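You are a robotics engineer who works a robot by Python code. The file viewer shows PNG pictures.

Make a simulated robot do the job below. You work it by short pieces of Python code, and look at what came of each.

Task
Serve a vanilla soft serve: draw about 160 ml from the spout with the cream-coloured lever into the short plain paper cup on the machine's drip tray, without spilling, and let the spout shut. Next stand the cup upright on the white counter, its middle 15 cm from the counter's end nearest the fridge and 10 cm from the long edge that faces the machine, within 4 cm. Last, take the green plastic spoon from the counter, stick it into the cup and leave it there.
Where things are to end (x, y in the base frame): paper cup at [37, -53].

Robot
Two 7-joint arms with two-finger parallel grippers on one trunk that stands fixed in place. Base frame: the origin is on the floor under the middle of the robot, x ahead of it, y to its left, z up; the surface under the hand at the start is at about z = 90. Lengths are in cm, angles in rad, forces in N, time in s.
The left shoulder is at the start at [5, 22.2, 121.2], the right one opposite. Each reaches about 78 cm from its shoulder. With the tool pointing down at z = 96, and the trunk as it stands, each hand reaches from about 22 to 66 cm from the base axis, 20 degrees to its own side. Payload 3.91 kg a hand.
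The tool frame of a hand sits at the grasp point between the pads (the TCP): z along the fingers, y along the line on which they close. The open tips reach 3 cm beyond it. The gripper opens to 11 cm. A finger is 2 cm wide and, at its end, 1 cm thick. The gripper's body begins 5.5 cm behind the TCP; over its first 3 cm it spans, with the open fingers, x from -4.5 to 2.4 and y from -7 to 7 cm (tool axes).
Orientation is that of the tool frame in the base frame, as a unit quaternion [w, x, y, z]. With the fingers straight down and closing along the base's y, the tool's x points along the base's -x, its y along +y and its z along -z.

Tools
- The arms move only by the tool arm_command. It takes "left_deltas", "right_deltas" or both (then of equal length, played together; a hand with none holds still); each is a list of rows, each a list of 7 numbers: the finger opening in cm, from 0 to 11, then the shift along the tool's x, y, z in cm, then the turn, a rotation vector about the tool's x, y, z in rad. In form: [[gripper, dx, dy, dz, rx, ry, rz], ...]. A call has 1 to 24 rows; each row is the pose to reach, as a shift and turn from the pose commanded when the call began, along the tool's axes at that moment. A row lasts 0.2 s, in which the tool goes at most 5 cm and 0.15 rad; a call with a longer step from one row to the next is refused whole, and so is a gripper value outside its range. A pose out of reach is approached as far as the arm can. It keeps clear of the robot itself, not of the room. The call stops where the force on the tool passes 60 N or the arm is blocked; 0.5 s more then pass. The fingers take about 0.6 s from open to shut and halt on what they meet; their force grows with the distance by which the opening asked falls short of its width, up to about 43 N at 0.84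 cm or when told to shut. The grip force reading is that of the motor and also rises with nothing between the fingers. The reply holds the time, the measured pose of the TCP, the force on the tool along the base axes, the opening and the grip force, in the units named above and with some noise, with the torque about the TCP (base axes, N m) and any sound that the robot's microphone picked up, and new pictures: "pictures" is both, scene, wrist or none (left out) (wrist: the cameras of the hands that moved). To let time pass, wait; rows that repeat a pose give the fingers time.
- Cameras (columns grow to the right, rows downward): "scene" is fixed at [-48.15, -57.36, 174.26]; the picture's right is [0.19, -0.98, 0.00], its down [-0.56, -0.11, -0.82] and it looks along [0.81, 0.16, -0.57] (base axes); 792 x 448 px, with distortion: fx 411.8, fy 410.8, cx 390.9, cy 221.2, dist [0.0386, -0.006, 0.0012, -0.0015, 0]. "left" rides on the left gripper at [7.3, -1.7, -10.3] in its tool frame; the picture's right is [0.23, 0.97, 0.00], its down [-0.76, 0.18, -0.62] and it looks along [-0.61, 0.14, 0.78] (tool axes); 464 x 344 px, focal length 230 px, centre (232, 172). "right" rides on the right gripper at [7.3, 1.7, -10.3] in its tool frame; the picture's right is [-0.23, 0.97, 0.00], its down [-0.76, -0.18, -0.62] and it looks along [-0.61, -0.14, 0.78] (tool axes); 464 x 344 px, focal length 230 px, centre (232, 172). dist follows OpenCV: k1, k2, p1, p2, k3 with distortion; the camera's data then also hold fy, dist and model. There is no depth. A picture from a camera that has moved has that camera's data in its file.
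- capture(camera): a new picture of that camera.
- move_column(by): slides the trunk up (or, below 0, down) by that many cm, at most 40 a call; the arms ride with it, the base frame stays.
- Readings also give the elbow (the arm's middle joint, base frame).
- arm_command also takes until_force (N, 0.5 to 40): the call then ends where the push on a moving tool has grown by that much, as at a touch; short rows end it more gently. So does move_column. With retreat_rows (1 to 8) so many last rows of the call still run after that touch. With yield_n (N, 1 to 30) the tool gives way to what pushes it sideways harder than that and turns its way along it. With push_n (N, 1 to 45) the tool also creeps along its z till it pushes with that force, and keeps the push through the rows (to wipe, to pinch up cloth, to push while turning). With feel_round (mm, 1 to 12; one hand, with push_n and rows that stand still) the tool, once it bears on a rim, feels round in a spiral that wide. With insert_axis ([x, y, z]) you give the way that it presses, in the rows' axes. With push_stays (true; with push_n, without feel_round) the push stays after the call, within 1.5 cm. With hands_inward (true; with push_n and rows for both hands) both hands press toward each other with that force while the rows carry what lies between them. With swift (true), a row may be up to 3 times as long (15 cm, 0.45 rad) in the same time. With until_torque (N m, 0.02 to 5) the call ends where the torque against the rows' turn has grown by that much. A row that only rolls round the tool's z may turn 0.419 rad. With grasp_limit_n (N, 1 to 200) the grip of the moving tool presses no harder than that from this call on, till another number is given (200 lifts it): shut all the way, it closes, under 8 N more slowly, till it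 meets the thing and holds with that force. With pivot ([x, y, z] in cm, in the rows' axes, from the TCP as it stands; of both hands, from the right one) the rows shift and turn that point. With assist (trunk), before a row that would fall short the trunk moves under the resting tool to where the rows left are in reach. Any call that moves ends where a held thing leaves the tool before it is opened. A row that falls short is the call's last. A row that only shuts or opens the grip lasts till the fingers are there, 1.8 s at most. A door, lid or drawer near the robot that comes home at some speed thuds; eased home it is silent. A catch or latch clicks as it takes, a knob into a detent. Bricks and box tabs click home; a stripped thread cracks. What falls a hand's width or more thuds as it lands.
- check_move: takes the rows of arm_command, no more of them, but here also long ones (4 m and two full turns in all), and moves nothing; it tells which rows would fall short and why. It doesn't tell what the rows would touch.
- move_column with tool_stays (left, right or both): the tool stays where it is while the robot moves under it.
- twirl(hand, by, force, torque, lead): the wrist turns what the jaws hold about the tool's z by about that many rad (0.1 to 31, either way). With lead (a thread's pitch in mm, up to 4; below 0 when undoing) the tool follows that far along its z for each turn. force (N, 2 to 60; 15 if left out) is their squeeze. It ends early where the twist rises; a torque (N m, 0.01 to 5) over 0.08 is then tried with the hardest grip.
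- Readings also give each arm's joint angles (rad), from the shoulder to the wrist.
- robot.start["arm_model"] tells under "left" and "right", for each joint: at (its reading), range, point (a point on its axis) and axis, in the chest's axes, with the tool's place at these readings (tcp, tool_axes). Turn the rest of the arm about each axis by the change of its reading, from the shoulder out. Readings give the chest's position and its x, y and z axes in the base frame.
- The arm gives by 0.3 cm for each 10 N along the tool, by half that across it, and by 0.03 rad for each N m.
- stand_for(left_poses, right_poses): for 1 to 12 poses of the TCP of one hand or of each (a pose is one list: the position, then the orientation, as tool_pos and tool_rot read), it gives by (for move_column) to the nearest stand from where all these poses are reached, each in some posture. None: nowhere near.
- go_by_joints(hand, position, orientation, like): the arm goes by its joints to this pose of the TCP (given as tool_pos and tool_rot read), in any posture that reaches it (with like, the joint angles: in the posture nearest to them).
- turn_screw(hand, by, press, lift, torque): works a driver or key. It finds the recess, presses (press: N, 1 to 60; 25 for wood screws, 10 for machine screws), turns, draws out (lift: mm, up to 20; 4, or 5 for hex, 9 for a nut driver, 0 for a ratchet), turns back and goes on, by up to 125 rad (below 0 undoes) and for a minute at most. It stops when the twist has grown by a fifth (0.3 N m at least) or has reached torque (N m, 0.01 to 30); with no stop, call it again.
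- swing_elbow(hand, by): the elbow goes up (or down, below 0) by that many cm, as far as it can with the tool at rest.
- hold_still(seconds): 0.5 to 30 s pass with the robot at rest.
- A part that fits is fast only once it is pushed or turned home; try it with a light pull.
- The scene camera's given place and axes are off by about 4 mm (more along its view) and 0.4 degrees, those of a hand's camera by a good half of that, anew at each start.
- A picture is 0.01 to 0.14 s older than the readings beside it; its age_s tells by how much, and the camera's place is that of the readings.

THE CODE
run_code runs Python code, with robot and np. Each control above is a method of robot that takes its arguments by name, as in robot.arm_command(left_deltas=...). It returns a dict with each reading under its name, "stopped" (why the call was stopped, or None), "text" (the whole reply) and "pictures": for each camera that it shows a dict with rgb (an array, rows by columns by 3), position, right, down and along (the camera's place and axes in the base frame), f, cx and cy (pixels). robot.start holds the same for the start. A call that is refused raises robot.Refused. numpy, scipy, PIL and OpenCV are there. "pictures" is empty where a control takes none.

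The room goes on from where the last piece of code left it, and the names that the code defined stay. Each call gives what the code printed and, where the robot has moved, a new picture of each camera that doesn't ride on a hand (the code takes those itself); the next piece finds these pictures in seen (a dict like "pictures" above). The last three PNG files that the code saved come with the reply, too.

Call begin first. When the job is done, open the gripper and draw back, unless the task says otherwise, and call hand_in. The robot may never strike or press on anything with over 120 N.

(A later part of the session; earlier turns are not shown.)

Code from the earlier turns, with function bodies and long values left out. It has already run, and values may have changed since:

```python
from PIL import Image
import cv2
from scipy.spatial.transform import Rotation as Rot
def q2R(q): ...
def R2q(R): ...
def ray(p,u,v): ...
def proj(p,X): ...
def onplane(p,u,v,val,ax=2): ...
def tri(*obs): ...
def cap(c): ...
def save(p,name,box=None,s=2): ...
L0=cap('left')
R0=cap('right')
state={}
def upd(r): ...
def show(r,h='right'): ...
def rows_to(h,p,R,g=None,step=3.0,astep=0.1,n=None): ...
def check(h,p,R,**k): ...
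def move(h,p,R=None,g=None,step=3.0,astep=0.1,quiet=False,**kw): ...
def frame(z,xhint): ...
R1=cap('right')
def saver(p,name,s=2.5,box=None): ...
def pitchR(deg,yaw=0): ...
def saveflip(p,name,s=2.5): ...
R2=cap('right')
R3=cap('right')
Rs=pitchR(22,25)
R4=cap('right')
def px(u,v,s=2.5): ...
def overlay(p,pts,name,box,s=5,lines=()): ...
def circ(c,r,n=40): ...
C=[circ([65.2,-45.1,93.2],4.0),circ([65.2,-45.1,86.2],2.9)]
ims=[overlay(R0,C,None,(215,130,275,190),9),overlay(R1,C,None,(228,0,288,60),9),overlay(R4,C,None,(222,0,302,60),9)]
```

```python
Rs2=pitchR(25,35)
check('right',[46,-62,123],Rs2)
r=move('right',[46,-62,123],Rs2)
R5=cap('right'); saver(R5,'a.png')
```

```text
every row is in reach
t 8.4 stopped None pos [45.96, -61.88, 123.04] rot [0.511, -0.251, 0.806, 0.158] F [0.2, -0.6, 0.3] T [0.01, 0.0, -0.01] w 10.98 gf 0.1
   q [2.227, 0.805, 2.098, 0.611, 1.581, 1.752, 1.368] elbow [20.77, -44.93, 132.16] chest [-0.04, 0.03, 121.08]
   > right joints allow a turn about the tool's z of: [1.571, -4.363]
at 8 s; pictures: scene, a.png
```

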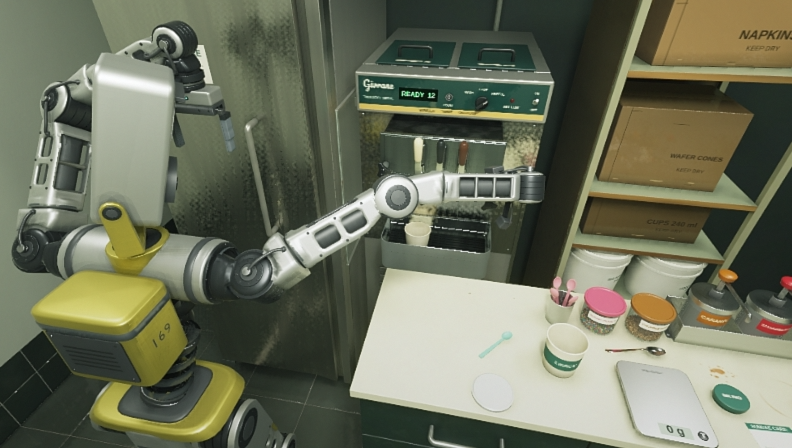

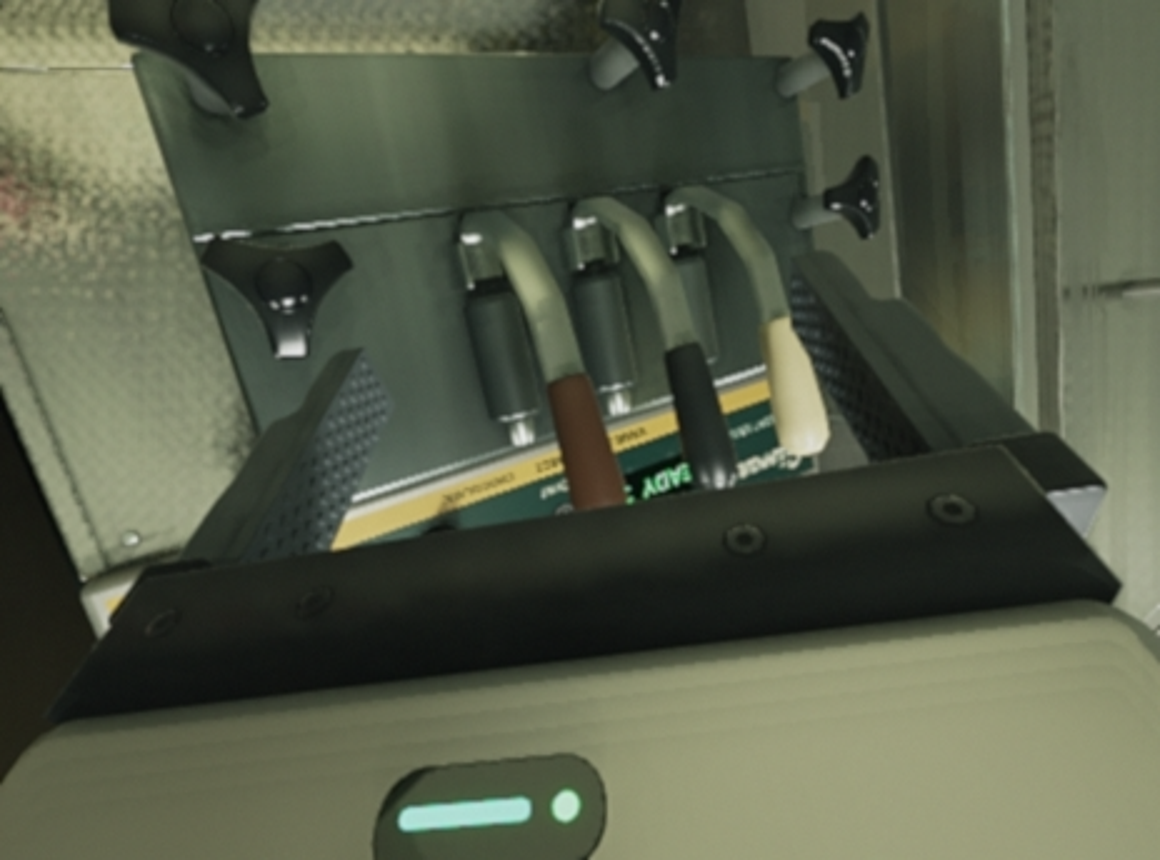

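```python
print('cream tip',tri((R2,*px(733,468)),(R5,*px(805,440))))
print('cream sleeve base',tri((R2,*px(711,334)),(R5,*px(777,323)),(R1,*px(727,468))))
print('black sleeve base',tri((R2,*px(580,363)),(R5,*px(682,348)),(R1,*px(621,488))))
print('brown sleeve base',tri((R2,*px(455,386)),(R5,*px(567,381)),(R1,*px(518,505))))
for uv in [(678,208),(690,196),(715,203),(740,228),(762,270),(777,323),(805,440),(806,455),(685,245)]:
    print(uv,onplane(R5,*px(*uv),-45.5,1))
for uv in [(478,235),(490,222),(510,235),(540,295),(567,381),(488,280)]:
    print(uv,onplane(R5,*px(*uv),-57.4,1))
saver(R5,'a.png',7,(170,60,340,200))
```

```text
cream tip (array([ 54.48, -45.67, 129.65]), [0.12, 0.12])
cream sleeve base (array([ 55.4 , -45.58, 123.62]), [0.06, 0.01, 0.07])
black sleeve base (array([ 55.38, -51.56, 123.68]), [0.09, 0.12, 0.08])
brown sleeve base (array([ 55.22, -57.57, 123.64]), [0.05, 0.06, 0.1])
(678, 208) [ 61.47 -45.5  116.76]
(690, 196) [ 60.33 -45.5  116.41]
(715, 203) [ 58.52 -45.5  117.22]
(740, 228) [ 57.04 -45.5  118.78]
(762, 270) [ 55.99 -45.5  121.  ]
(777, 323) [ 55.49 -45.5  123.64]
(805, 440) [ 54.69 -45.5  129.61]
(806, 455) [ 54.74 -45.5  130.41]
(685, 245) [ 61.39 -45.5  118.8 ]
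(478, 235) [ 61.57 -57.4  116.68]
(490, 222) [ 59.75 -57.4  116.49]
(510, 235) [ 57.91 -57.4  117.41]
(540, 295) [ 56.3  -57.4  120.08]
(567, 381) [ 55.53 -57.4  123.62]
(488, 280) [ 61.65 -57.4  118.76]
at 8 s; pictures: a.png
```

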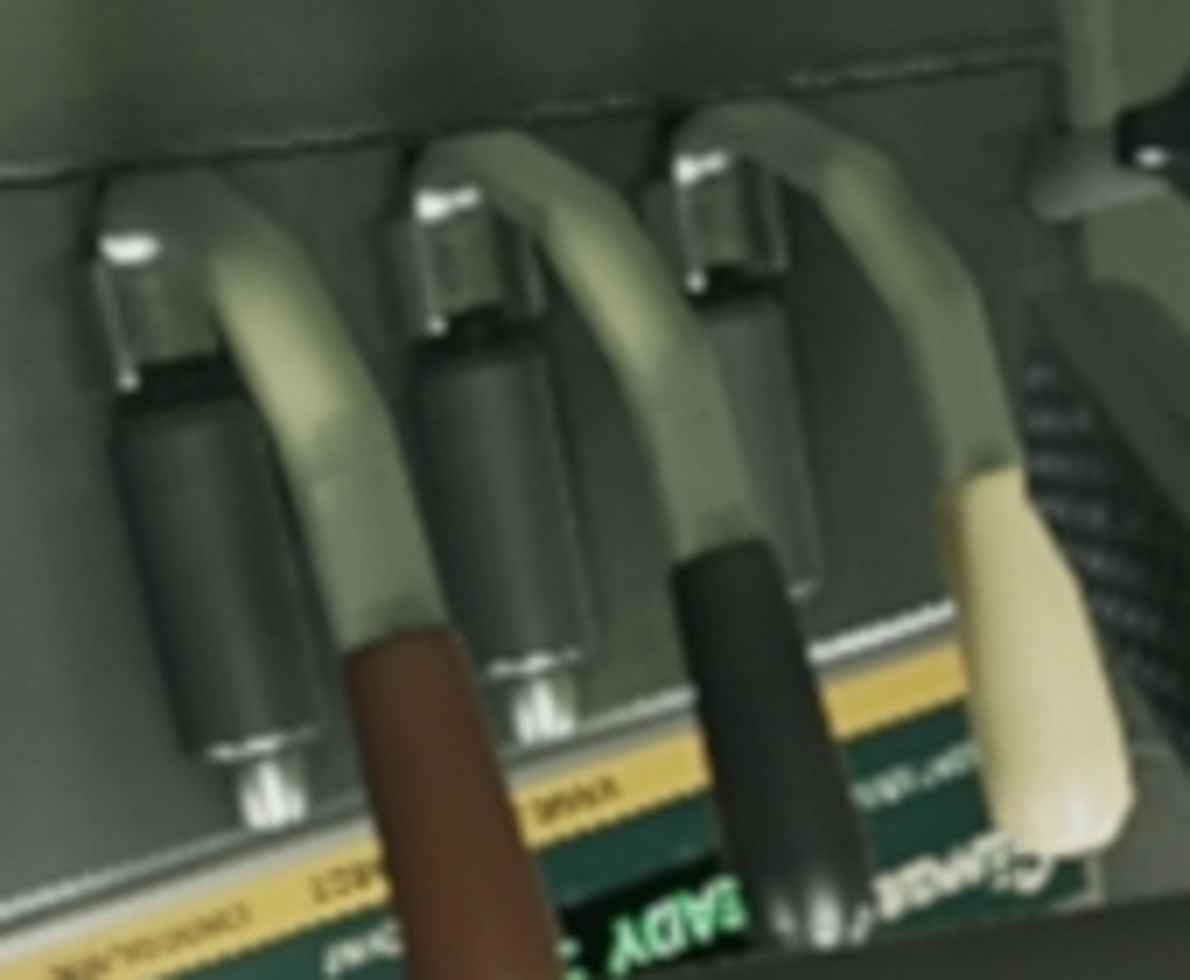

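```python
print('fridge handle',tri((R0,410,101),(L0,225,140)))
r=move('right',[42,-50,118],pitchR(25,0))
Rz=lambda a: Rot.from_euler('z',a).as_matrix()
rows=[[11,0,0,0,0,0,-np.pi*(i+1)/10] for i in range(10)]
print(robot.check_move(right_deltas=rows)['text'])
r=upd(robot.arm_command(right_deltas=rows)); show(r)
def topR(deg,yaw=0): return pitchR(deg,yaw)@Rz(np.pi)
check('right',[52,-45,104],topR(25))
```

```text
fridge handle (array([53.73,  2.48, 92.15]), [0.07, 0.07])
t 10.4 stopped None pos [42.12, -50.34, 118.03] rot [0.54, -0.002, 0.842, 0.001] F [0.0, -0.2, 0.3] T [0.0, -0.03, 0.02] w 10.98 gf 0.0
   q [2.492, 0.129, 2.032, 2.012, 1.962, 1.293, 0.89] elbow [23.4, -27.79, 143.66] chest [-0.12, 0.03, 121.13]
   > right joints allow a turn about the tool's z of: [2.269, -4.363]
every row is in reach
t 12.9 stopped None pos [41.98, -50.25, 117.91] rot [0.0, 0.843, 0.002, 0.538] F [0.8, -0.2, -0.2] T [0.0, 0.02, 0.0] w 10.98 gf 0.1
   q [1.986, -0.033, 1.696, 2.018, 2.285, 1.754, -1.969] elbow [32.39, -23.18, 133.01] chest [-0.03, 0.06, 121.03]
   > right joints allow a turn about the tool's z of: [5.411, -1.222]
every row is in reach
at 13 s; pictures: scene
```

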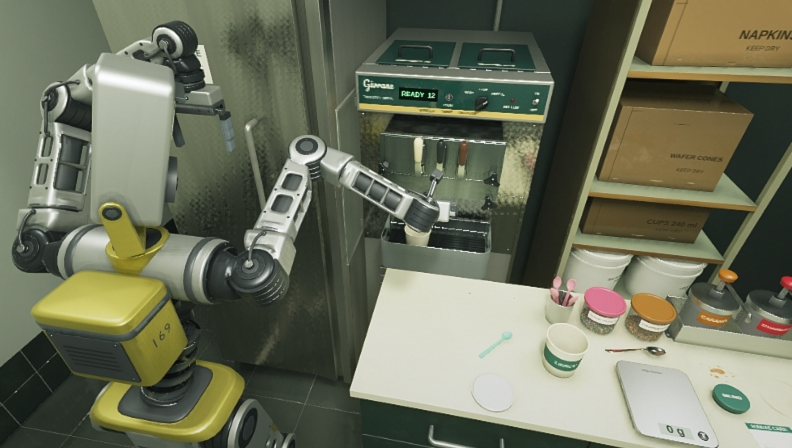

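```python
r=move('right',[44,-45,105],topR(25),quiet=True)
R6=cap('right')
r=move('right',[52,-44,103.5],topR(25))
R7=cap('right'); saver(R6,'a.png'); saver(R7,'b.png')
```

```text
t 15.3 stopped None pos [52.05, -43.88, 103.88] rot [-0.002, 0.843, 0.0, 0.538] F [0.5, -0.2, 0.2] T [0.0, -0.03, -0.02] w 10.98 gf 0.1
   q [1.808, -0.147, 2.14, 1.866, 2.648, 1.382, -2.114] elbow [34.21, -19.41, 126.95] chest [-0.01, -0.06, 121.15]
   > right joints allow a turn about the tool's z of: [5.585, -1.222]
at 15 s; pictures: scene, a.png, b.png
```

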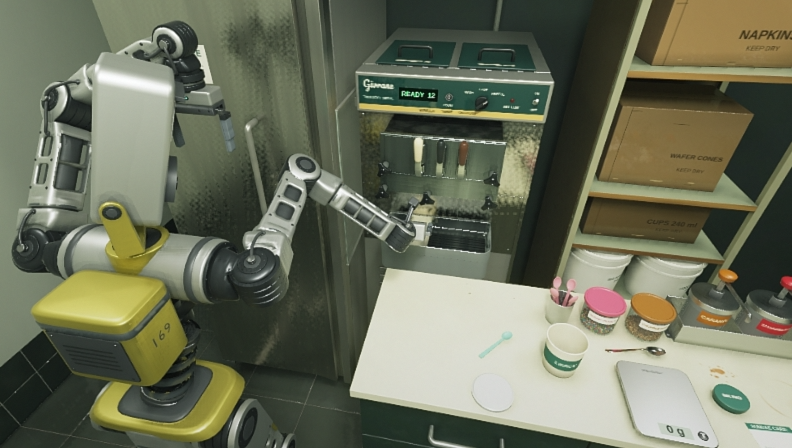

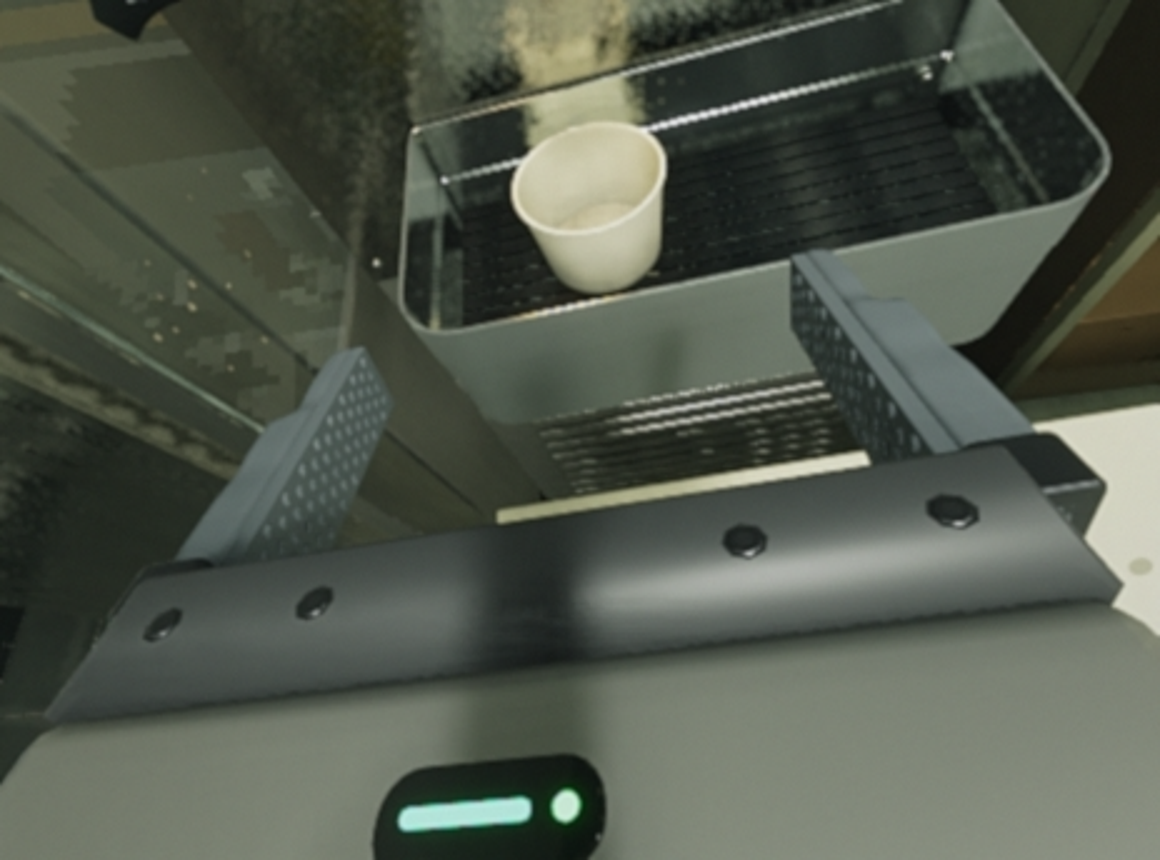

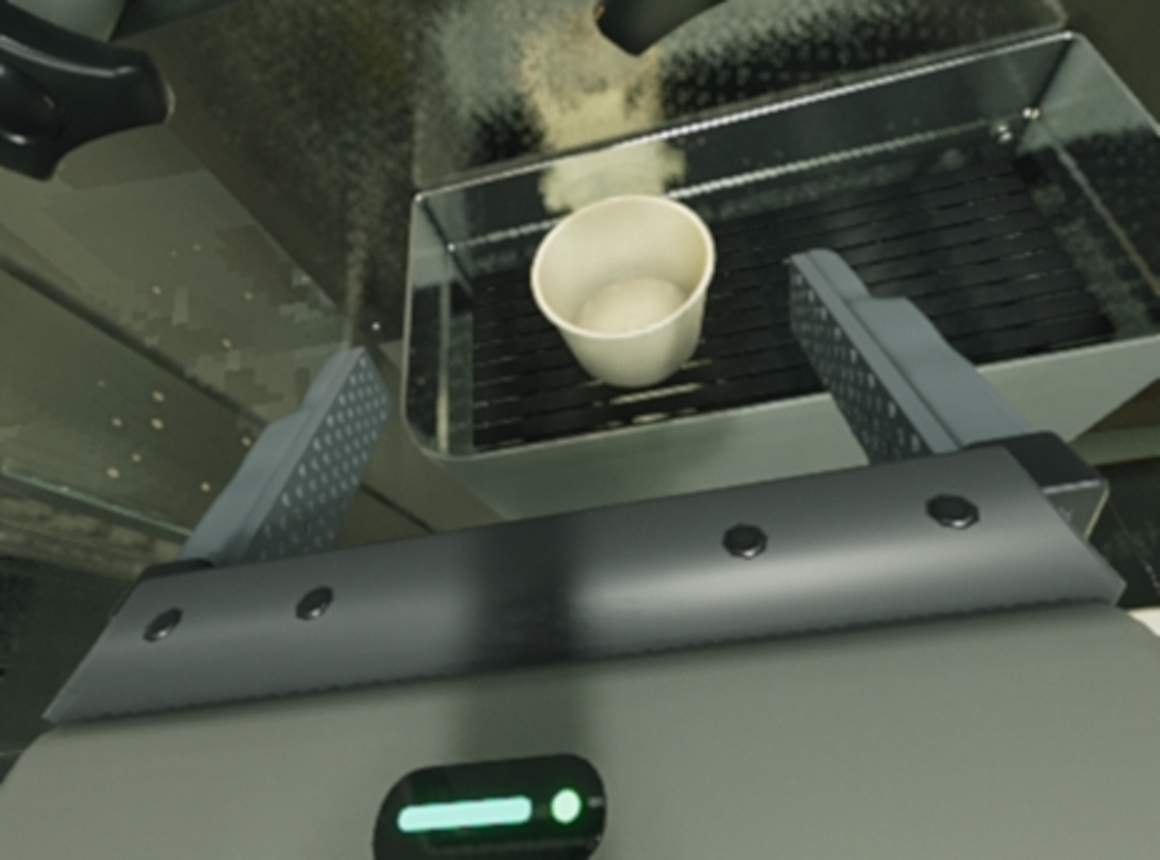

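```python
print('cup rim',tri((R0,244.2,167.4),(R1,*px(646,87)),(R4,*px(650,53)),(R6,*px(589,178)),(R7,*px(623,266))))
print('tray back-left top',tri((R6,*px(415,131)),(R7,*px(418,197)),(R1,*px(772,122))))
print('tray back-right top',tri((R7,*px(1070,35)),(R1,*px(412,210)),(R4,*px(222,160))))
print('tray grid level back-left',tri((R6,*px(445,181)),(R7,*px(452,247)),(R1,*px(758,80))))
print('tray grid level back-right',tri((R6,*px(947,56)),(R7,*px(1032,115)),(R1,*px(410,170))))
for z in (89,89.5,90,90.5,91):
    print(z,onplane(R6,*px(640,291),z),onplane(R7,*px(680,417),z),onplane(R1,*px(520,27),z))
C=[circ([65.4,-45.2,92.9],4.45,60),circ([65.4,-45.2,86.0],3.3,60)]
ims=[overlay(R6,C,None,(195,40,280,125),9),overlay(R7,C,None,(207,72,292,157),9)]
Image.fromarray(np.hstack(ims)).save('a.png')
```

```text
cup rim (array([ 65.46, -45.11,  92.86]), [0.22, 0.14, 0.16, 0.07, 0.18])
tray back-left top (array([ 72.54, -34.53,  93.95]), [0.22, 0.08, 0.15])
tray back-right top (array([ 74.37, -69.16,  92.74]), [0.35, 0.21, 0.15])
tray grid level back-left (array([ 72.65, -34.81,  89.8 ]), [0.17, 0.15, 0.15])
tray grid level back-right (array([ 73.57, -68.57,  88.87]), [0.14, 0.17, 0.31])
89 [ 59.87 -46.72  89.  ] [ 58.77 -46.34  89.  ] [ 60.96 -53.71  89.  ]
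89.5 [ 59.45 -46.72  89.5 ] [ 58.51 -46.32  89.5 ] [ 60.41 -53.63  89.5 ]
90 [ 59.04 -46.72  90.  ] [ 58.26 -46.3   90.  ] [ 59.87 -53.56  90.  ]
90.5 [ 58.62 -46.72  90.5 ] [ 58.01 -46.29  90.5 ] [ 59.32 -53.48  90.5 ]
91 [ 58.21 -46.72  91.  ] [ 57.75 -46.27  91.  ] [ 58.77 -53.41  91.  ]
at 15 s; pictures: a.png
```

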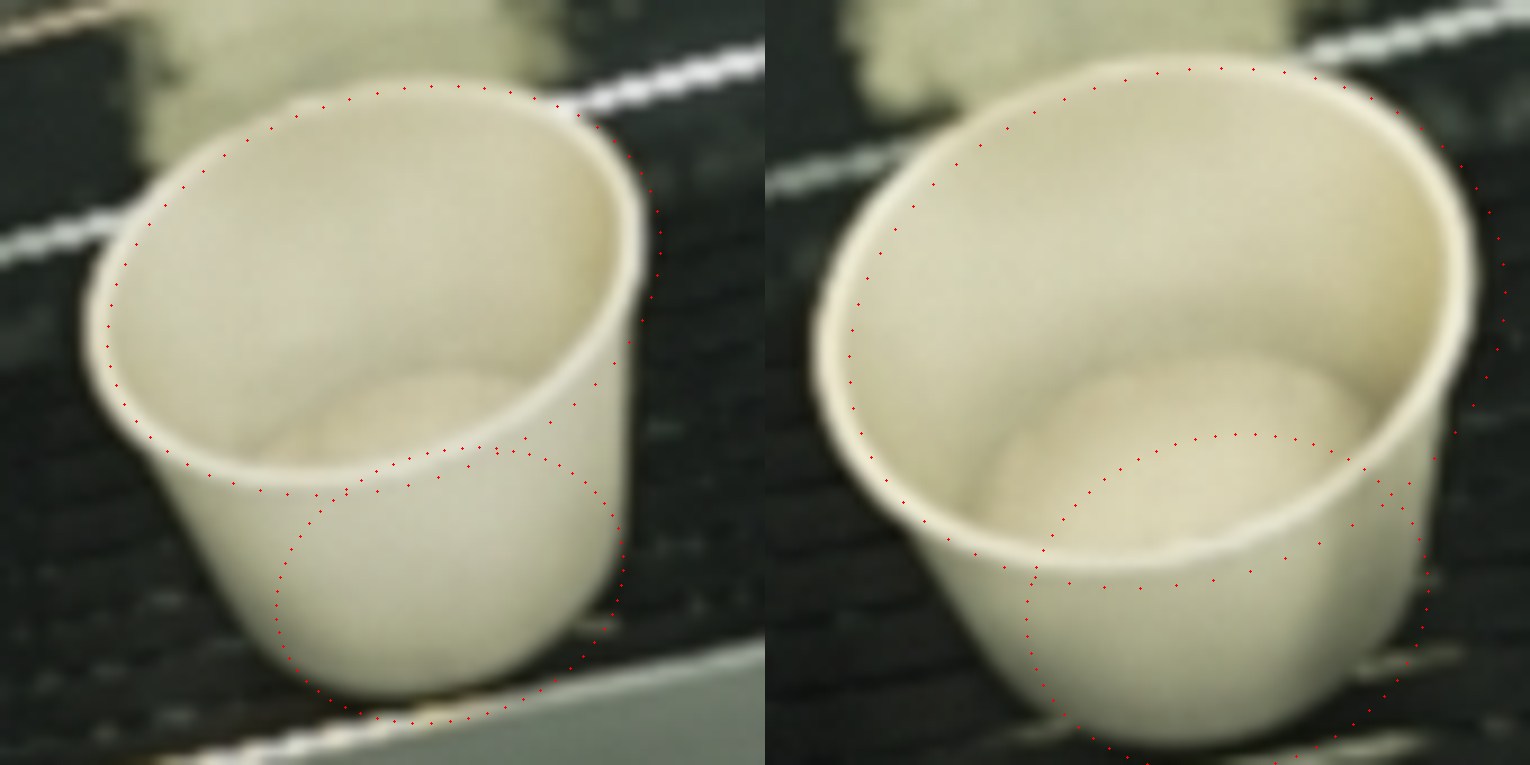

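```python
from scipy.optimize import least_squares
views={'R0':R0,'R1':R1,'R2':R2,'R3':R3,'R4':R4,'R5':R5,'R6':R6,'R7':R7}
# refine the rim ellipse centre-line points in each view
from scipy.ndimage import map_coordinates
def gray(p): return p['rgb'].astype(float).mean(2)
obs={
 'knobmid':[('R0',229.3,188),('R1',*px(638,262)),('R2',*px(590,16)),('R3',*px(650,364))],
 'cream_base':[('R2',*px(711,334)),('R5',*px(777,323)),('R1',*px(727,468))],
 'black_base':[('R2',*px(580,363)),('R5',*px(682,348)),('R1',*px(621,488))],
 'brown_base':[('R2',*px(455,386)),('R5',*px(567,381)),('R1',*px(518,505))],
 'rim':[('R0',244.2,167.4),('R1',*px(646,87)),('R4',*px(650,53)),('R6',*px(589,178)),('R7',*px(623,266))],
 'bl':[('R6',*px(415,131)),('R7',*px(418,197)),('R1',*px(772,122))],
 'br':[('R7',*px(1070,35)),('R1',*px(412,210)),('R4',*px(222,160)),('R3',*px(305,133))],
 'gl':[('R6',*px(445,181)),('R7',*px(452,247)),('R1',*px(758,80))],
 'gr':[('R6',*px(947,56)),('R7',*px(1032,115)),('R1',*px(410,170)),('R4',*px(198,78)),('R3',*px(285,63))],
 'screwL':[('R6',*px(376,262)),('R7',*px(376,326)),('R0',140+797.5/5-.5,90+347.5/5-.5)],
 'ccorner':[('R6',*px(498,511)),('R0',140+581/5-.5,90+94/5-.5)],
}
def corr(p,m):
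    A=np.stack([p['right'],p['down'],p['along']],1)
    B=A@Rot.from_rotvec(m[:3]).as_matrix()
    q=dict(p); q['right'],q['down'],q['along']=B.T; q['position']=np.array(p['position'])+A@m[3:6]
    return q
names=list(obs)
X0=np.array([tri(*[(views[v],a,b) for v,a,b in obs[n]])[0] for n in names])
def res(x):
    m=x[:6];X=x[6:].reshape(-1,3);o=[]
    for n,P in zip(names,X):
        for v,a,b in obs[n]: o+=list((proj(corr(views[v],m),P)[0]-[a,b])/0.7)
    return np.r_[o,m[:3]/0.004,m[3:]/0.25]
sol=least_squares(res,np.r_[np.zeros(6),X0.ravel()],loss='soft_l1')
mR=sol.x[:6];print(np.degrees(mR[:3]),mR[3:],np.abs(res(sol.x)).max(),res(sol.x).std(),res(np.r_[np.zeros(6),X0.ravel()]).std())
for n,P,Q in zip(names,sol.x[6:].reshape(-1,3),X0): print(n,P,Q)
print(res(sol.x).round(1))
```

```text
[ 0.08 -0.04  0.01] [ 0.11  0.04 -0.24] 1.7457637541651496 0.6246889487670106 1.1099560025091342
knobmid [ 57.79 -48.17 109.83] [ 57.82 -48.26 109.87]
cream_base [ 55.3  -45.46 123.63] [ 55.4  -45.58 123.62]
black_base [ 55.29 -51.47 123.69] [ 55.38 -51.56 123.68]
brown_base [ 55.13 -57.51 123.6 ] [ 55.22 -57.57 123.64]
rim [ 65.65 -45.07  92.73] [ 65.46 -45.11  92.86]
bl [ 74.17 -33.95  92.9 ] [ 72.54 -34.53  93.95]
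br [ 74.25 -69.15  92.7 ] [ 74.25 -69.13  92.83]
gl [ 74.04 -34.32  88.75] [ 72.65 -34.81  89.8 ]
gr [ 73.84 -68.89  88.6 ] [ 73.82 -68.73  88.71]
screwL [ 73.98 -25.61  82.96] [ 73.57 -25.78  83.18]
ccorner [ 47.55 -37.99  89.68] [ 47.37 -38.11  90.18]
[-0.5  0.3 -0.1 -0.3  0.1  0.1  0.2 -0.1  0.6 -0.1 -0.   0.  -0.7  0.1
  0.5 -0.5  0.2  1.7 -0.9 -0.7  0.5  0.3 -0.   0.4 -0.5 -1.7  0.2  1.5
  0.   0.4 -0.4  0.3 -0.5  0.9  0.3  0.4 -0.9 -0.4  0.5  0.  -0.2 -0.6
  0.9 -1.   0.5 -0.6  0.5 -1.   0.1 -0.6 -0.4 -0.3  0.8  0.1  0.5 -0.1
 -0.2  0.3 -0.8 -0.6 -0.9 -1.   0.2  0.2 -1.6  0.8 -0.1 -0.2  0.2  0.8
  0.1  1.7  0.1  0.2  0.2  0.6  0.3 -0.2  0.   0.4  0.2 -1. ]
at 15 s; pictures: none, as the robot has not moved
```

```python
V={k:corr(p,mR) for k,p in views.items()}
capR=lambda: corr(cap('right'),mR)
for z in (89,90,91,92,92.8):
    print(z,onplane(V['R6'],*px(640,291),z),onplane(V['R7'],*px(680,417),z),onplane(V['R1'],*px(520,27),z),onplane(V['R0'],*(np.array([400,298])/5+[139.6,89.6]),z),onplane(V['R3'],*px(250,42),z))
def cpt(box,s,pts,xoff=0): return [((u-xoff+.5)/s-.5+box[0],(v+.5)/s-.5+box[1]) for u,v in pts]
rim6=cpt((195,40),9,[(95,320),(150,200),(290,110),(440,86),(570,120),(634,235),(585,355),(470,438),(300,478),(160,440)])
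rim7=cpt((207,72),9,[(828,350),(880,210),(1030,100),(1220,62),(1380,110),(1463,270),(1420,410),(1280,520),(1110,564),(920,515)],765)
fl6=cpt((195,40),9,[(265,450),(330,400),(440,370),(510,378)])
fl7=cpt((207,72),9,[(975,505),(1030,425),(1120,372),(1230,350),(1320,375),(1368,420)],765)
ft6=cpt((195,40),9,[(290,665),(390,698),(480,683),(570,635),(615,570)])
ft7=cpt((207,72),9,[(1040,705),(1100,737),(1180,748),(1280,725),(1370,665),(1415,595)],765)
def circres(P,pts,c,r):
    return [np.linalg.norm(onplane(P,u,v,c[2])[:2]-c[:2])-r for u,v in pts]
def f(x):
    cx,cy,rr,zf,rf,zb,rb=x
    o=circres(V['R6'],rim6,np.array([cx,cy,92.73]),rr)+circres(V['R7'],rim7,np.array([cx,cy,92.73]),rr)
    o+=circres(V['R6'],fl6,np.array([cx,cy,zf]),rf)+circres(V['R7'],fl7,np.array([cx,cy,zf]),rf)
    o+=circres(V['R6'],ft6,np.array([cx,cy,zb]),rb)+circres(V['R7'],ft7,np.array([cx,cy,zb]),rb)
    return o
s_=least_squares(f,[65.6,-45.1,4.3,87,3.3,86.3,3.3]);print(s_.x,np.std(s_.fun))
cx,cy,rr,zf,rf,zb,rb=s_.x
C=[circ([cx,cy,92.73],rr,60),circ([cx,cy,zf],rf,60),circ([cx,cy,zb],rb,60)]
ims=[overlay(V['R6'],C,None,(195,40,280,125),9),overlay(V['R7'],C,None,(207,72,292,157),9)]
Image.fromarray(np.hstack(ims)).save('a.png')
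ims=[overlay(V['R0'],C,None,(215,130,275,190),9),overlay(V['R1'],C,None,(228,0,288,60),9),overlay(V['R4'],C,None,(222,0,302,60),9)]
Image.fromarray(np.hstack(ims)).save('b.png')
for n,a,b in [('vanilla',(683,286),(685,314))]:
    print(n,tri((V['R3'],*px(*a)),(V['R4'],*px(*b))))
```

```text
89 [ 59.92 -46.84  89.  ] [ 58.74 -46.46  89.  ] [ 60.72 -53.59  89.  ] [ 58.87 -51.81  89.  ] [ 67.7  -67.39  89.  ]
90 [ 59.09 -46.84  90.  ] [ 58.23 -46.43  90.  ] [ 59.63 -53.44  90.  ] [ 58.25 -51.6   90.  ] [ 64.8  -65.91  90.  ]
91 [ 58.25 -46.84  91.  ] [ 57.73 -46.4   91.  ] [ 58.54 -53.29  91.  ] [ 57.64 -51.39  91.  ] [ 61.9  -64.43  91.  ]
92 [ 57.42 -46.84  92.  ] [ 57.22 -46.37  92.  ] [ 57.45 -53.14  92.  ] [ 57.02 -51.18  92.  ] [ 59.   -62.95  92.  ]
92.8 [ 56.75 -46.84  92.8 ] [ 56.81 -46.35  92.8 ] [ 56.58 -53.02  92.8 ] [ 56.53 -51.01  92.8 ] [ 56.68 -61.77  92.8 ]
[ 66.01 -44.98   4.42  87.43   3.48  86.65   3.74] 0.05877339642793799
vanilla (array([ 65.86, -45.42, 107.57]), [0.09, 0.09])
at 15 s; pictures: a.png, b.png
```

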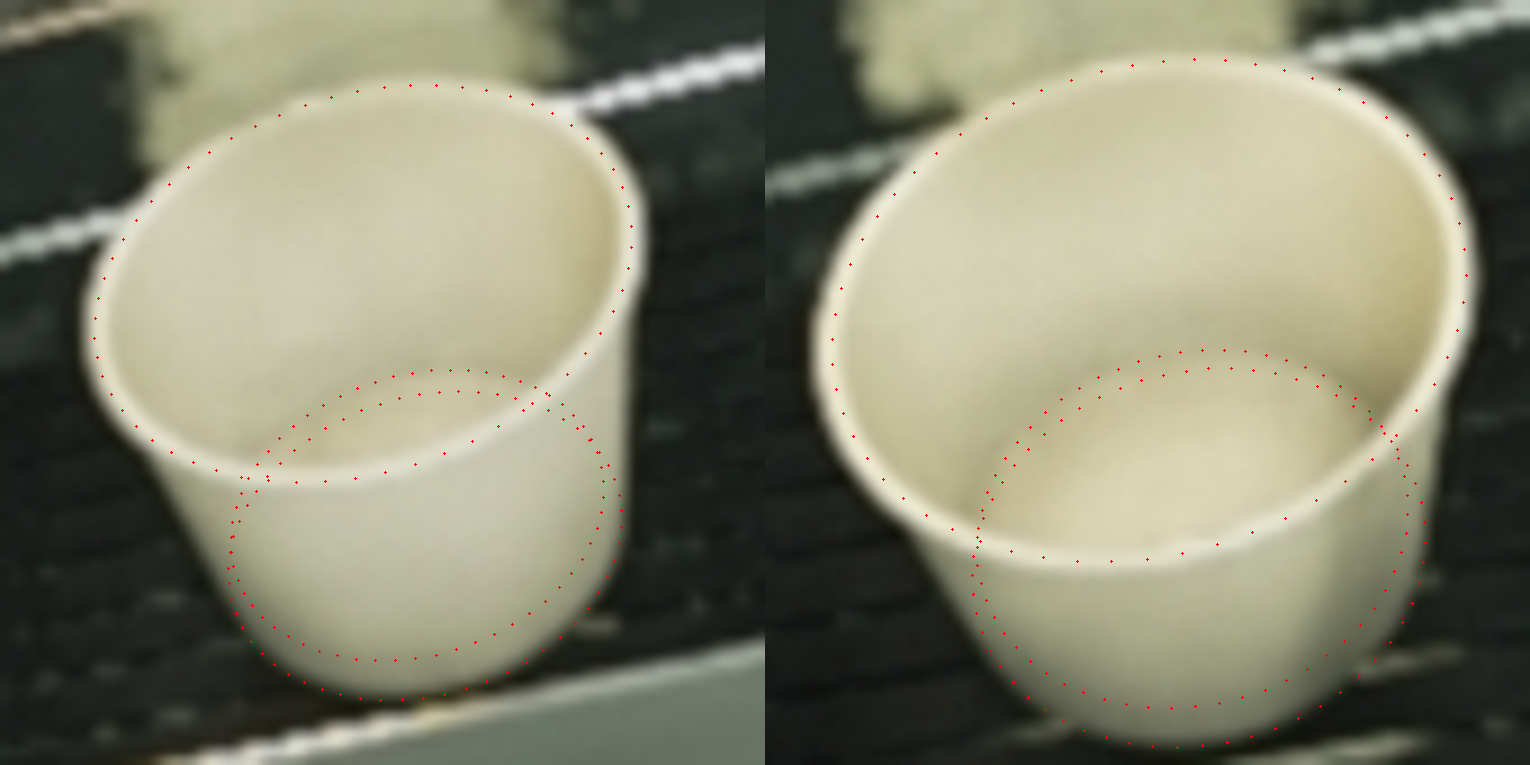

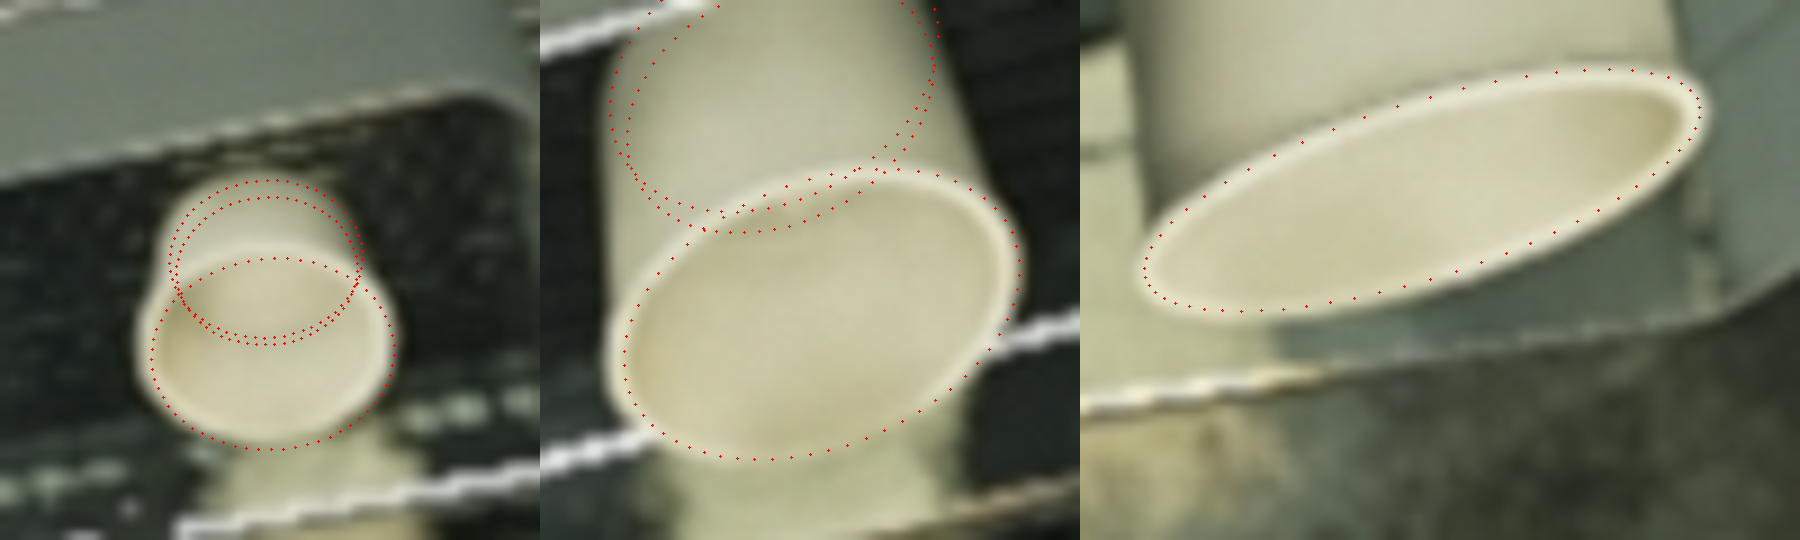

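```python
cupc=np.array([65.95,-45.0]); 
r=move('right',[44,-45.5,108],topR(25),quiet=True)
r=move('right',[45,-45.5,128],topR(20))
R8=capR(); saver(R8,'a.png')
RL=topR(12,-47)
print(RL,R2q(RL))
print(robot.stand_for(left_poses=[[46,-27,108,*R2q(RL)]])['text'])
check('left',[33,-12,116],RL)
```

```text
t 18.3 stopped None pos [45.0, -45.5, 128.2] rot [0.002, 0.819, 0.0, 0.574] F [-0.1, -0.2, 0.8] T [0.0, 0.02, 0.01] w 10.98 gf 0.0
   q [2.239, -0.244, 1.679, 2.011, 2.161, 1.588, -1.792] elbow [28.38, -16.81, 139.03] chest [-0.14, 0.08, 121.34]
   > right joints allow a turn about the tool's z of: [5.061, -1.571]
[[ 0.14 -0.73  0.67]
 [-0.15 -0.68 -0.72]
 [ 0.98  0.   -0.21]] [0.2509409199867945, 0.7126895332218285, -0.3098862285499824, 0.5771246046282392]
by: 0.0
every row is in reach
at 18 s; pictures: scene, a.png
```

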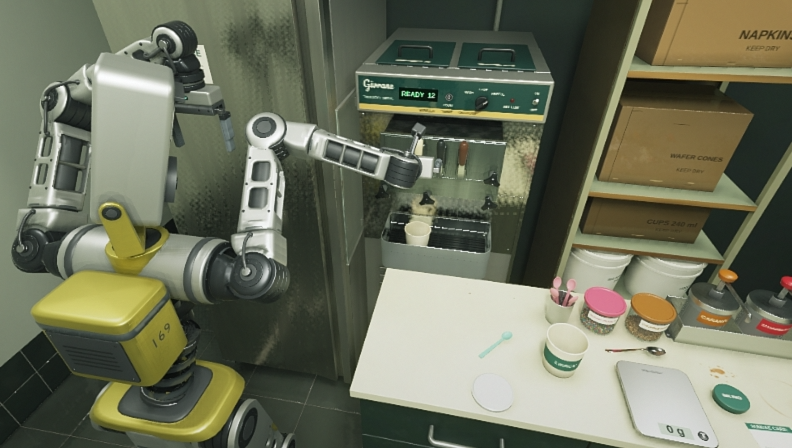

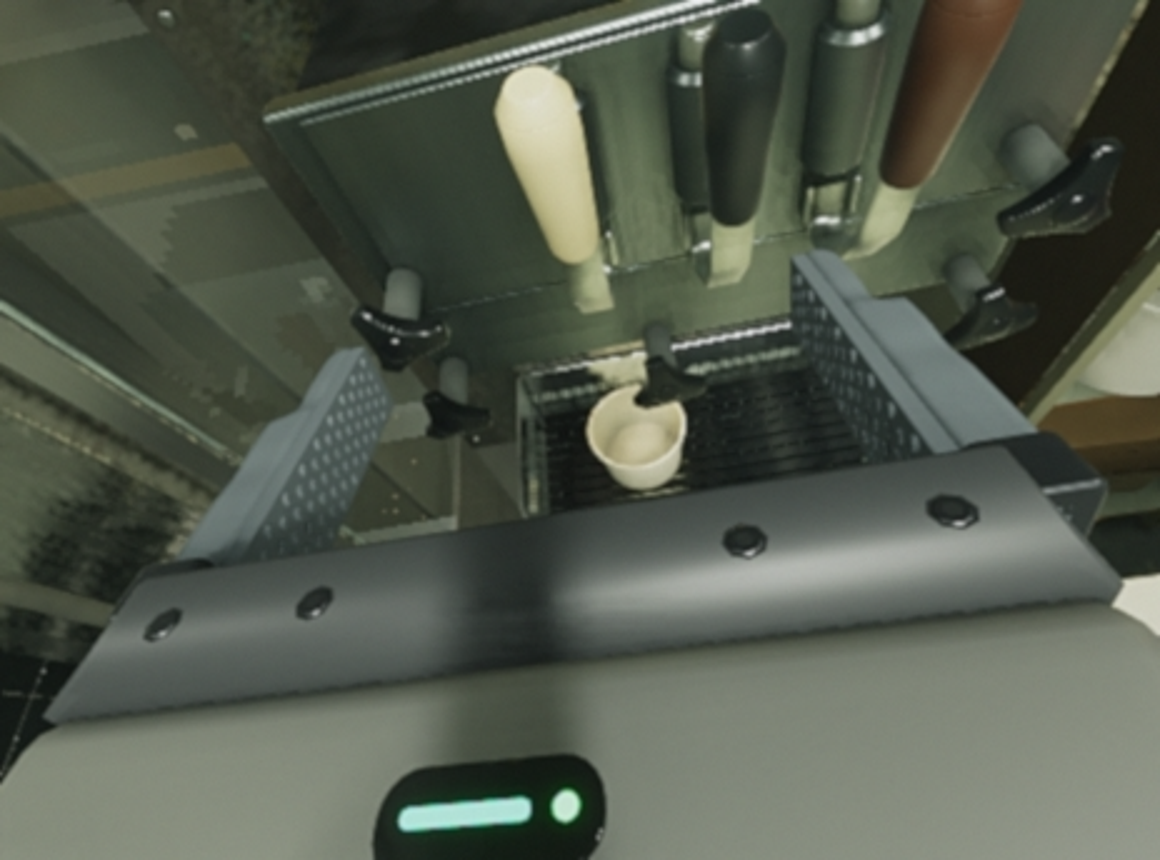

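```python
check('left',[34,0,114],RL,astep=0.13)
r=move('left',[34,0,114],RL,astep=0.12)
L1=cap('left'); saver(L1,'a.png')
check('left',[46,-27,107],RL)
```

```text
left hand would fall short: row 17, 18, 19, 20 (row 17: joint 4 at its end (1 is at the shoulder); short by 1.4 cm and 0.14 rad; the last pose is in reach with the trunk moved by -20.0 cm; with assist the robot looks for a place from which the rows are in reach)
t 22.1 stopped None pos [32.87, -0.33, 119.04] rot [0.221, 0.625, -0.551, 0.507] F [-0.2, -0.2, 0.1] T [-0.02, -0.02, 0.01] w 11.01 gf 0.0
   q [2.07, 0.883, -1.817, 2.51, -2.262, 0.478, 0.805] elbow [23.04, 43.91, 130.43] chest [0.05, -0.09, 121.12]
   > left hand out of reach, approached as far as the arm can: row 17 (row 17: joint 4 at its end (1 is at the shoulder); short by 0.6 cm and 0.052 rad)
   > left joints allow a turn about the tool's z of: [4.538, -3.316]
left hand would fall short: row 7, 8, 9, 10, 11 (row 7: joint 5 at its end (1 is at the shoulder); short by 0.9 cm and 0.017 rad; another posture of the arm reaches the last pose; with assist the robot looks for a place from which the rows are in reach)
at 22 s; pictures: scene, a.png
```

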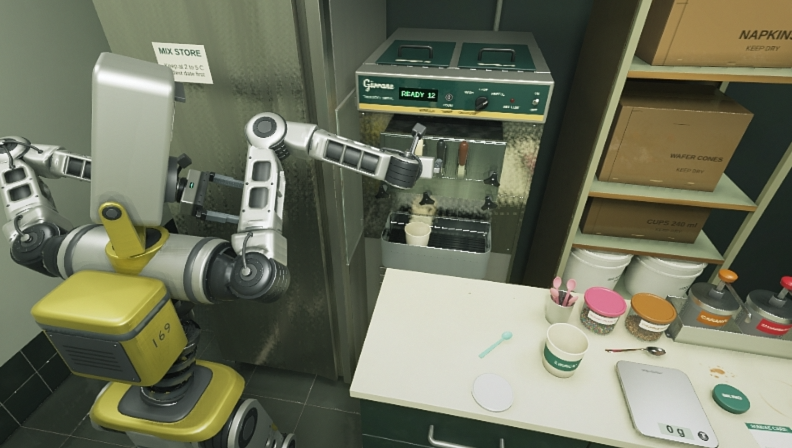

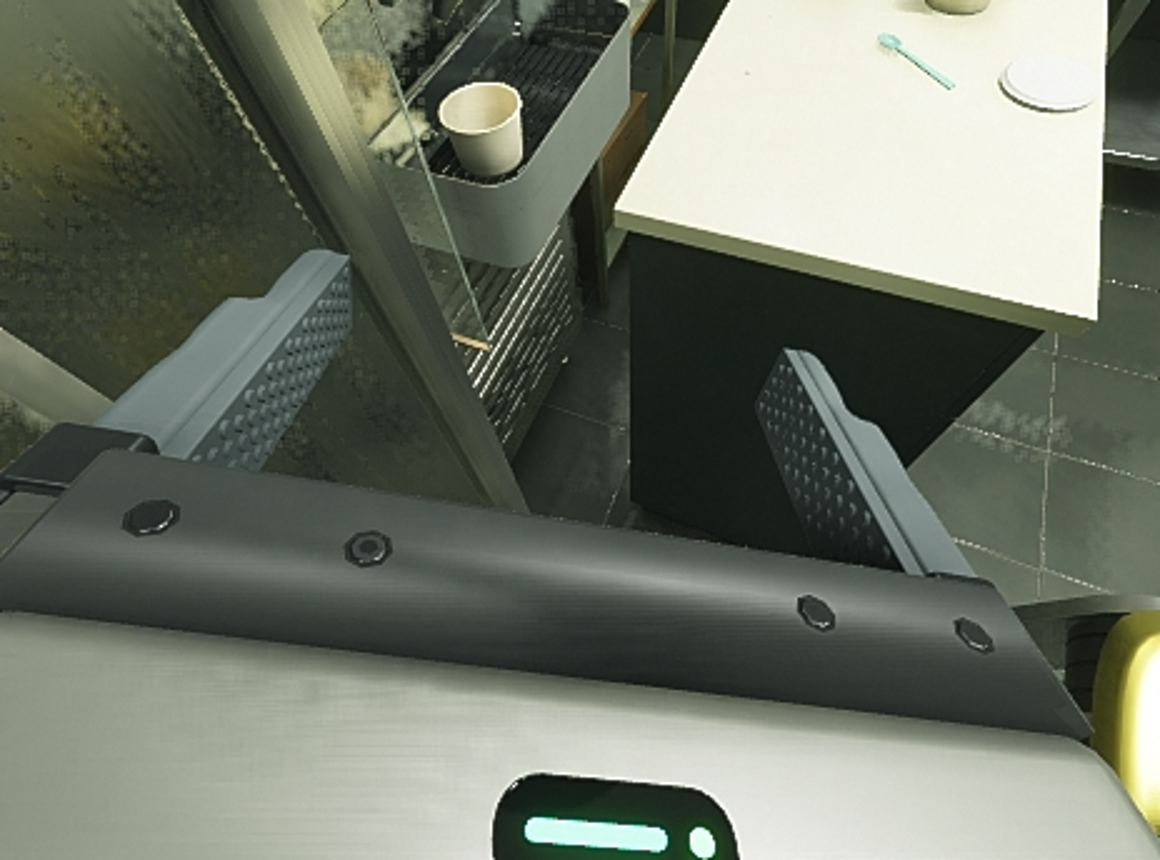

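```python
AM=robot.start['arm_model']
def fk(h,q,chest=None):
    m=AM[h]; R=np.eye(3); t=np.zeros(3); pts=[]
    if chest is None: chest=np.array(state['last'].get('chest position',[0,0,121.1]))
    for i in range(7):
        p=np.array(m['point'][i]); a=np.array(m['axis'][i]); a=a/np.linalg.norm(a)
        pts.append(R@p+t+chest)
        Ri=Rot.from_rotvec(a*(q[i]-m['at'][i])).as_matrix()
        t=R@(p-Ri@p)+t; R=R@Ri
    return R@np.array(m['tcp'])+t+chest, R@np.array(m['tool_axes']).T, np.array(pts)
def ik(h,p,R,q0,chest=None,w=0.3):
    lo,hi=np.array(AM[h]['range']).T
    def f(q):
        P,Q,_=fk(h,q,chest); return np.r_[P-p,30*Rot.from_matrix(Q.T@R).as_rotvec(),w*0.1*(q-q0)]
    s=least_squares(f,np.clip(q0,lo+.021,hi-.021),bounds=(lo+.02,hi-.02))
    return s.x,np.linalg.norm(s.fun[:6])
print(fk('left',state['left']['q'])[0],state['left']['p'])
print(fk('right',state['right']['q'])[0],state['right']['p'])
rng=np.random.default_rng(0)
def sols(h,p,R,n=12,chest=None):
    lo,hi=np.array(AM[h]['range']).T
    for k in range(n):
        q,e=ik(h,np.array(p,float),R,rng.uniform(lo,hi),chest)
        if e<0.3: print(q.round(2),'elbow',fk(h,q,chest)[2][3].round(0),'margin',np.minimum(q-lo,hi-q).min().round(2))
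sols('left',[46,-27,107],RL)
print('from now',ik('left',np.array([46,-27,107.]),RL,np.array(state['left']['q'])))
for tgt,R_ in [([44,-25,108],topR(15,-55)),([44,-25,108],topR(25,-55)),([42,-22,108],topR(20,-60))]:
    check('left',tgt,R_)
```

```text
[ 32.77  -0.46 119.05] [ 32.87  -0.33 119.04]
[ 45.04 -45.57 128.04] [ 44.99 -45.52 128.19]
[ 1.88 -0.38 -2.22  1.45  0.07 -0.8  -0.81] elbow [ 31.  10. 128.] margin 0.02
[ 0.57 -0.38 -0.92  1.45 -0.11 -0.75 -2.8 ] elbow [21. 10. 99.] margin 0.02
[ 0.78 -0.26 -1.13  1.45 -0.1  -0.77 -2.45] elbow [ 25.  13. 102.] margin 0.14
from now (array([ 1.91, -0.38, -2.14,  1.43, -2.84,  0.77,  2.11]), np.float64(3.2794002920142717))
left hand would fall short: row 9, 10 (row 9: joint 5 at its end (1 is at the shoulder); short by 1.8 cm and 0.017 rad; another posture of the arm reaches the last pose; with assist the robot looks for a place from which the rows are in reach)
every row is in reach
every row is in reach
at 22 s; pictures: scene
```

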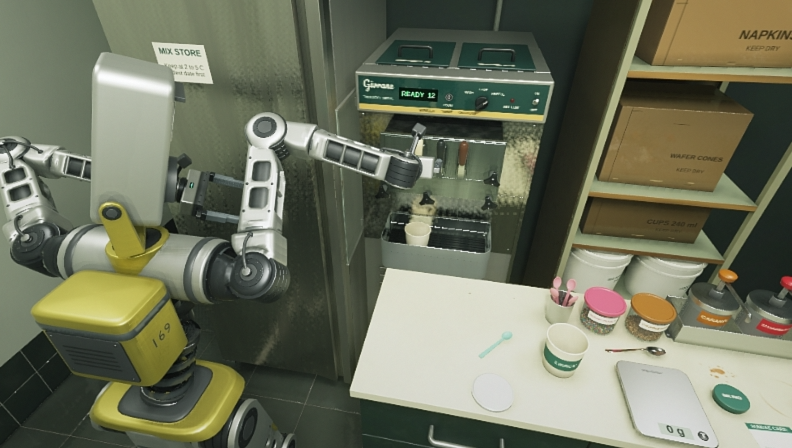

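```python
def go(h,p,R=None,**k):
    R=state[h]['R'] if R is None else R
    rows=rows_to(h,p,R,step=k.get('step',3.0),astep=k.get('astep',0.1))
    if len(rows)>24: rows=rows_to(h,p,R,n=24)
    t=robot.check_move(**{h+'_deltas':rows})['text']
    if 'every row is in reach' not in t:
        print('NOT MOVED:',t); raise RuntimeError('reach')
    return move(h,p,R,**k)
r=go('left',[44,-25,108],topR(25,-55))
L2=cap('left'); saver(L2,'a.png')
```

```text
t 24.6 stopped None pos [44.05, -24.87, 108.01] rot [0.249, 0.749, -0.387, 0.477] F [-0.1, -0.1, -0.4] T [0.02, 0.01, 0.01] w 11.01 gf 0.0
   q [1.515, -0.079, -1.677, 1.569, -2.656, 0.744, 1.229] elbow [34.32, 18.0, 118.99] chest [0.09, -0.02, 121.07]
   > left joints allow a turn about the tool's z of: [5.236, -2.618]
at 25 s; pictures: scene, a.png
```

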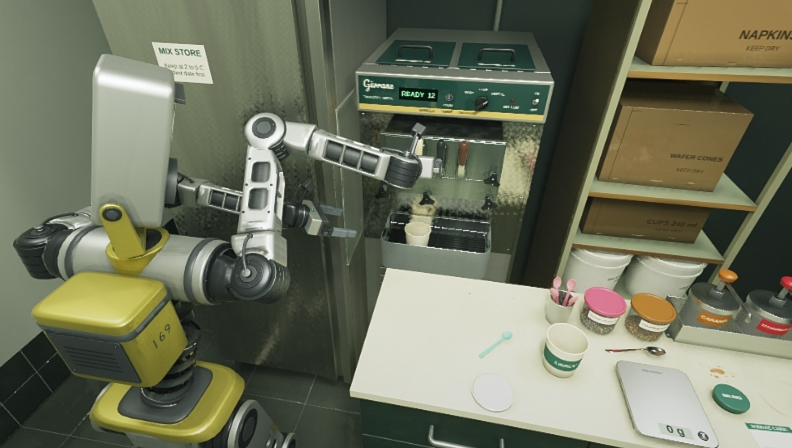

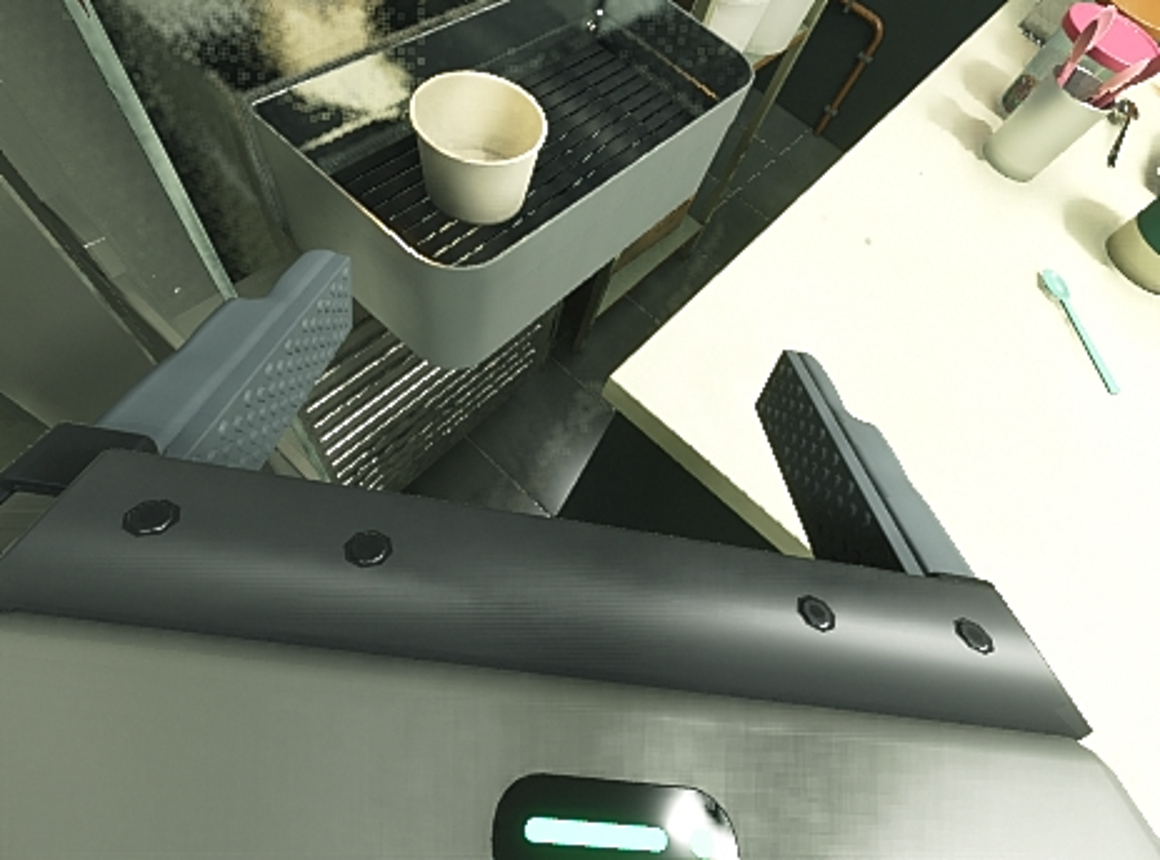

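```python
for tgt,R_ in [([46,-27,108],topR(13,-55)),([46,-27,107],topR(15,-55)),([45,-26,108],topR(17,-55))]:
    check('left',tgt,R_)
print('cream tip',tri((V['R2'],*px(733,468)),(V['R5'],*px(805,440)),(R8,*px(536,98))))
print('cream base',tri((V['R2'],*px(711,334)),(V['R5'],*px(777,323)),(R8,*px(576,250))))
print('black base',tri((V['R2'],*px(580,363)),(V['R5'],*px(682,348)),(R8,*px(734,213))))
print(onplane(R8,*px(497,125),54.7,0),onplane(R8,*px(583,110),54.7,0))
```

```text
left hand would fall short: row 2, 3 (row 2: joint 5 at its end (1 is at the shoulder); short by 0.4 cm and 0.017 rad; another posture of the arm reaches the last pose; with assist the robot looks for a place from which the rows are in reach)
left hand would fall short: row 2 (row 2: joint 5 at its end (1 is at the shoulder); short by 1.1 cm and 0.07 rad; another posture of the arm reaches the last pose; with assist the robot looks for a place from which the rows are in reach)
every row is in reach
cream tip (array([ 54.61, -45.42, 129.8 ]), [0.12, 0.17, 0.08])
cream base (array([ 55.34, -45.37, 123.63]), [0.12, 0.03, 0.15])
black base (array([ 55.33, -51.41, 123.64]), [0.15, 0.07, 0.12])
[ 54.7  -44.04 129.38] [ 54.7  -46.65 129.16]
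at 25 s; pictures: scene
```

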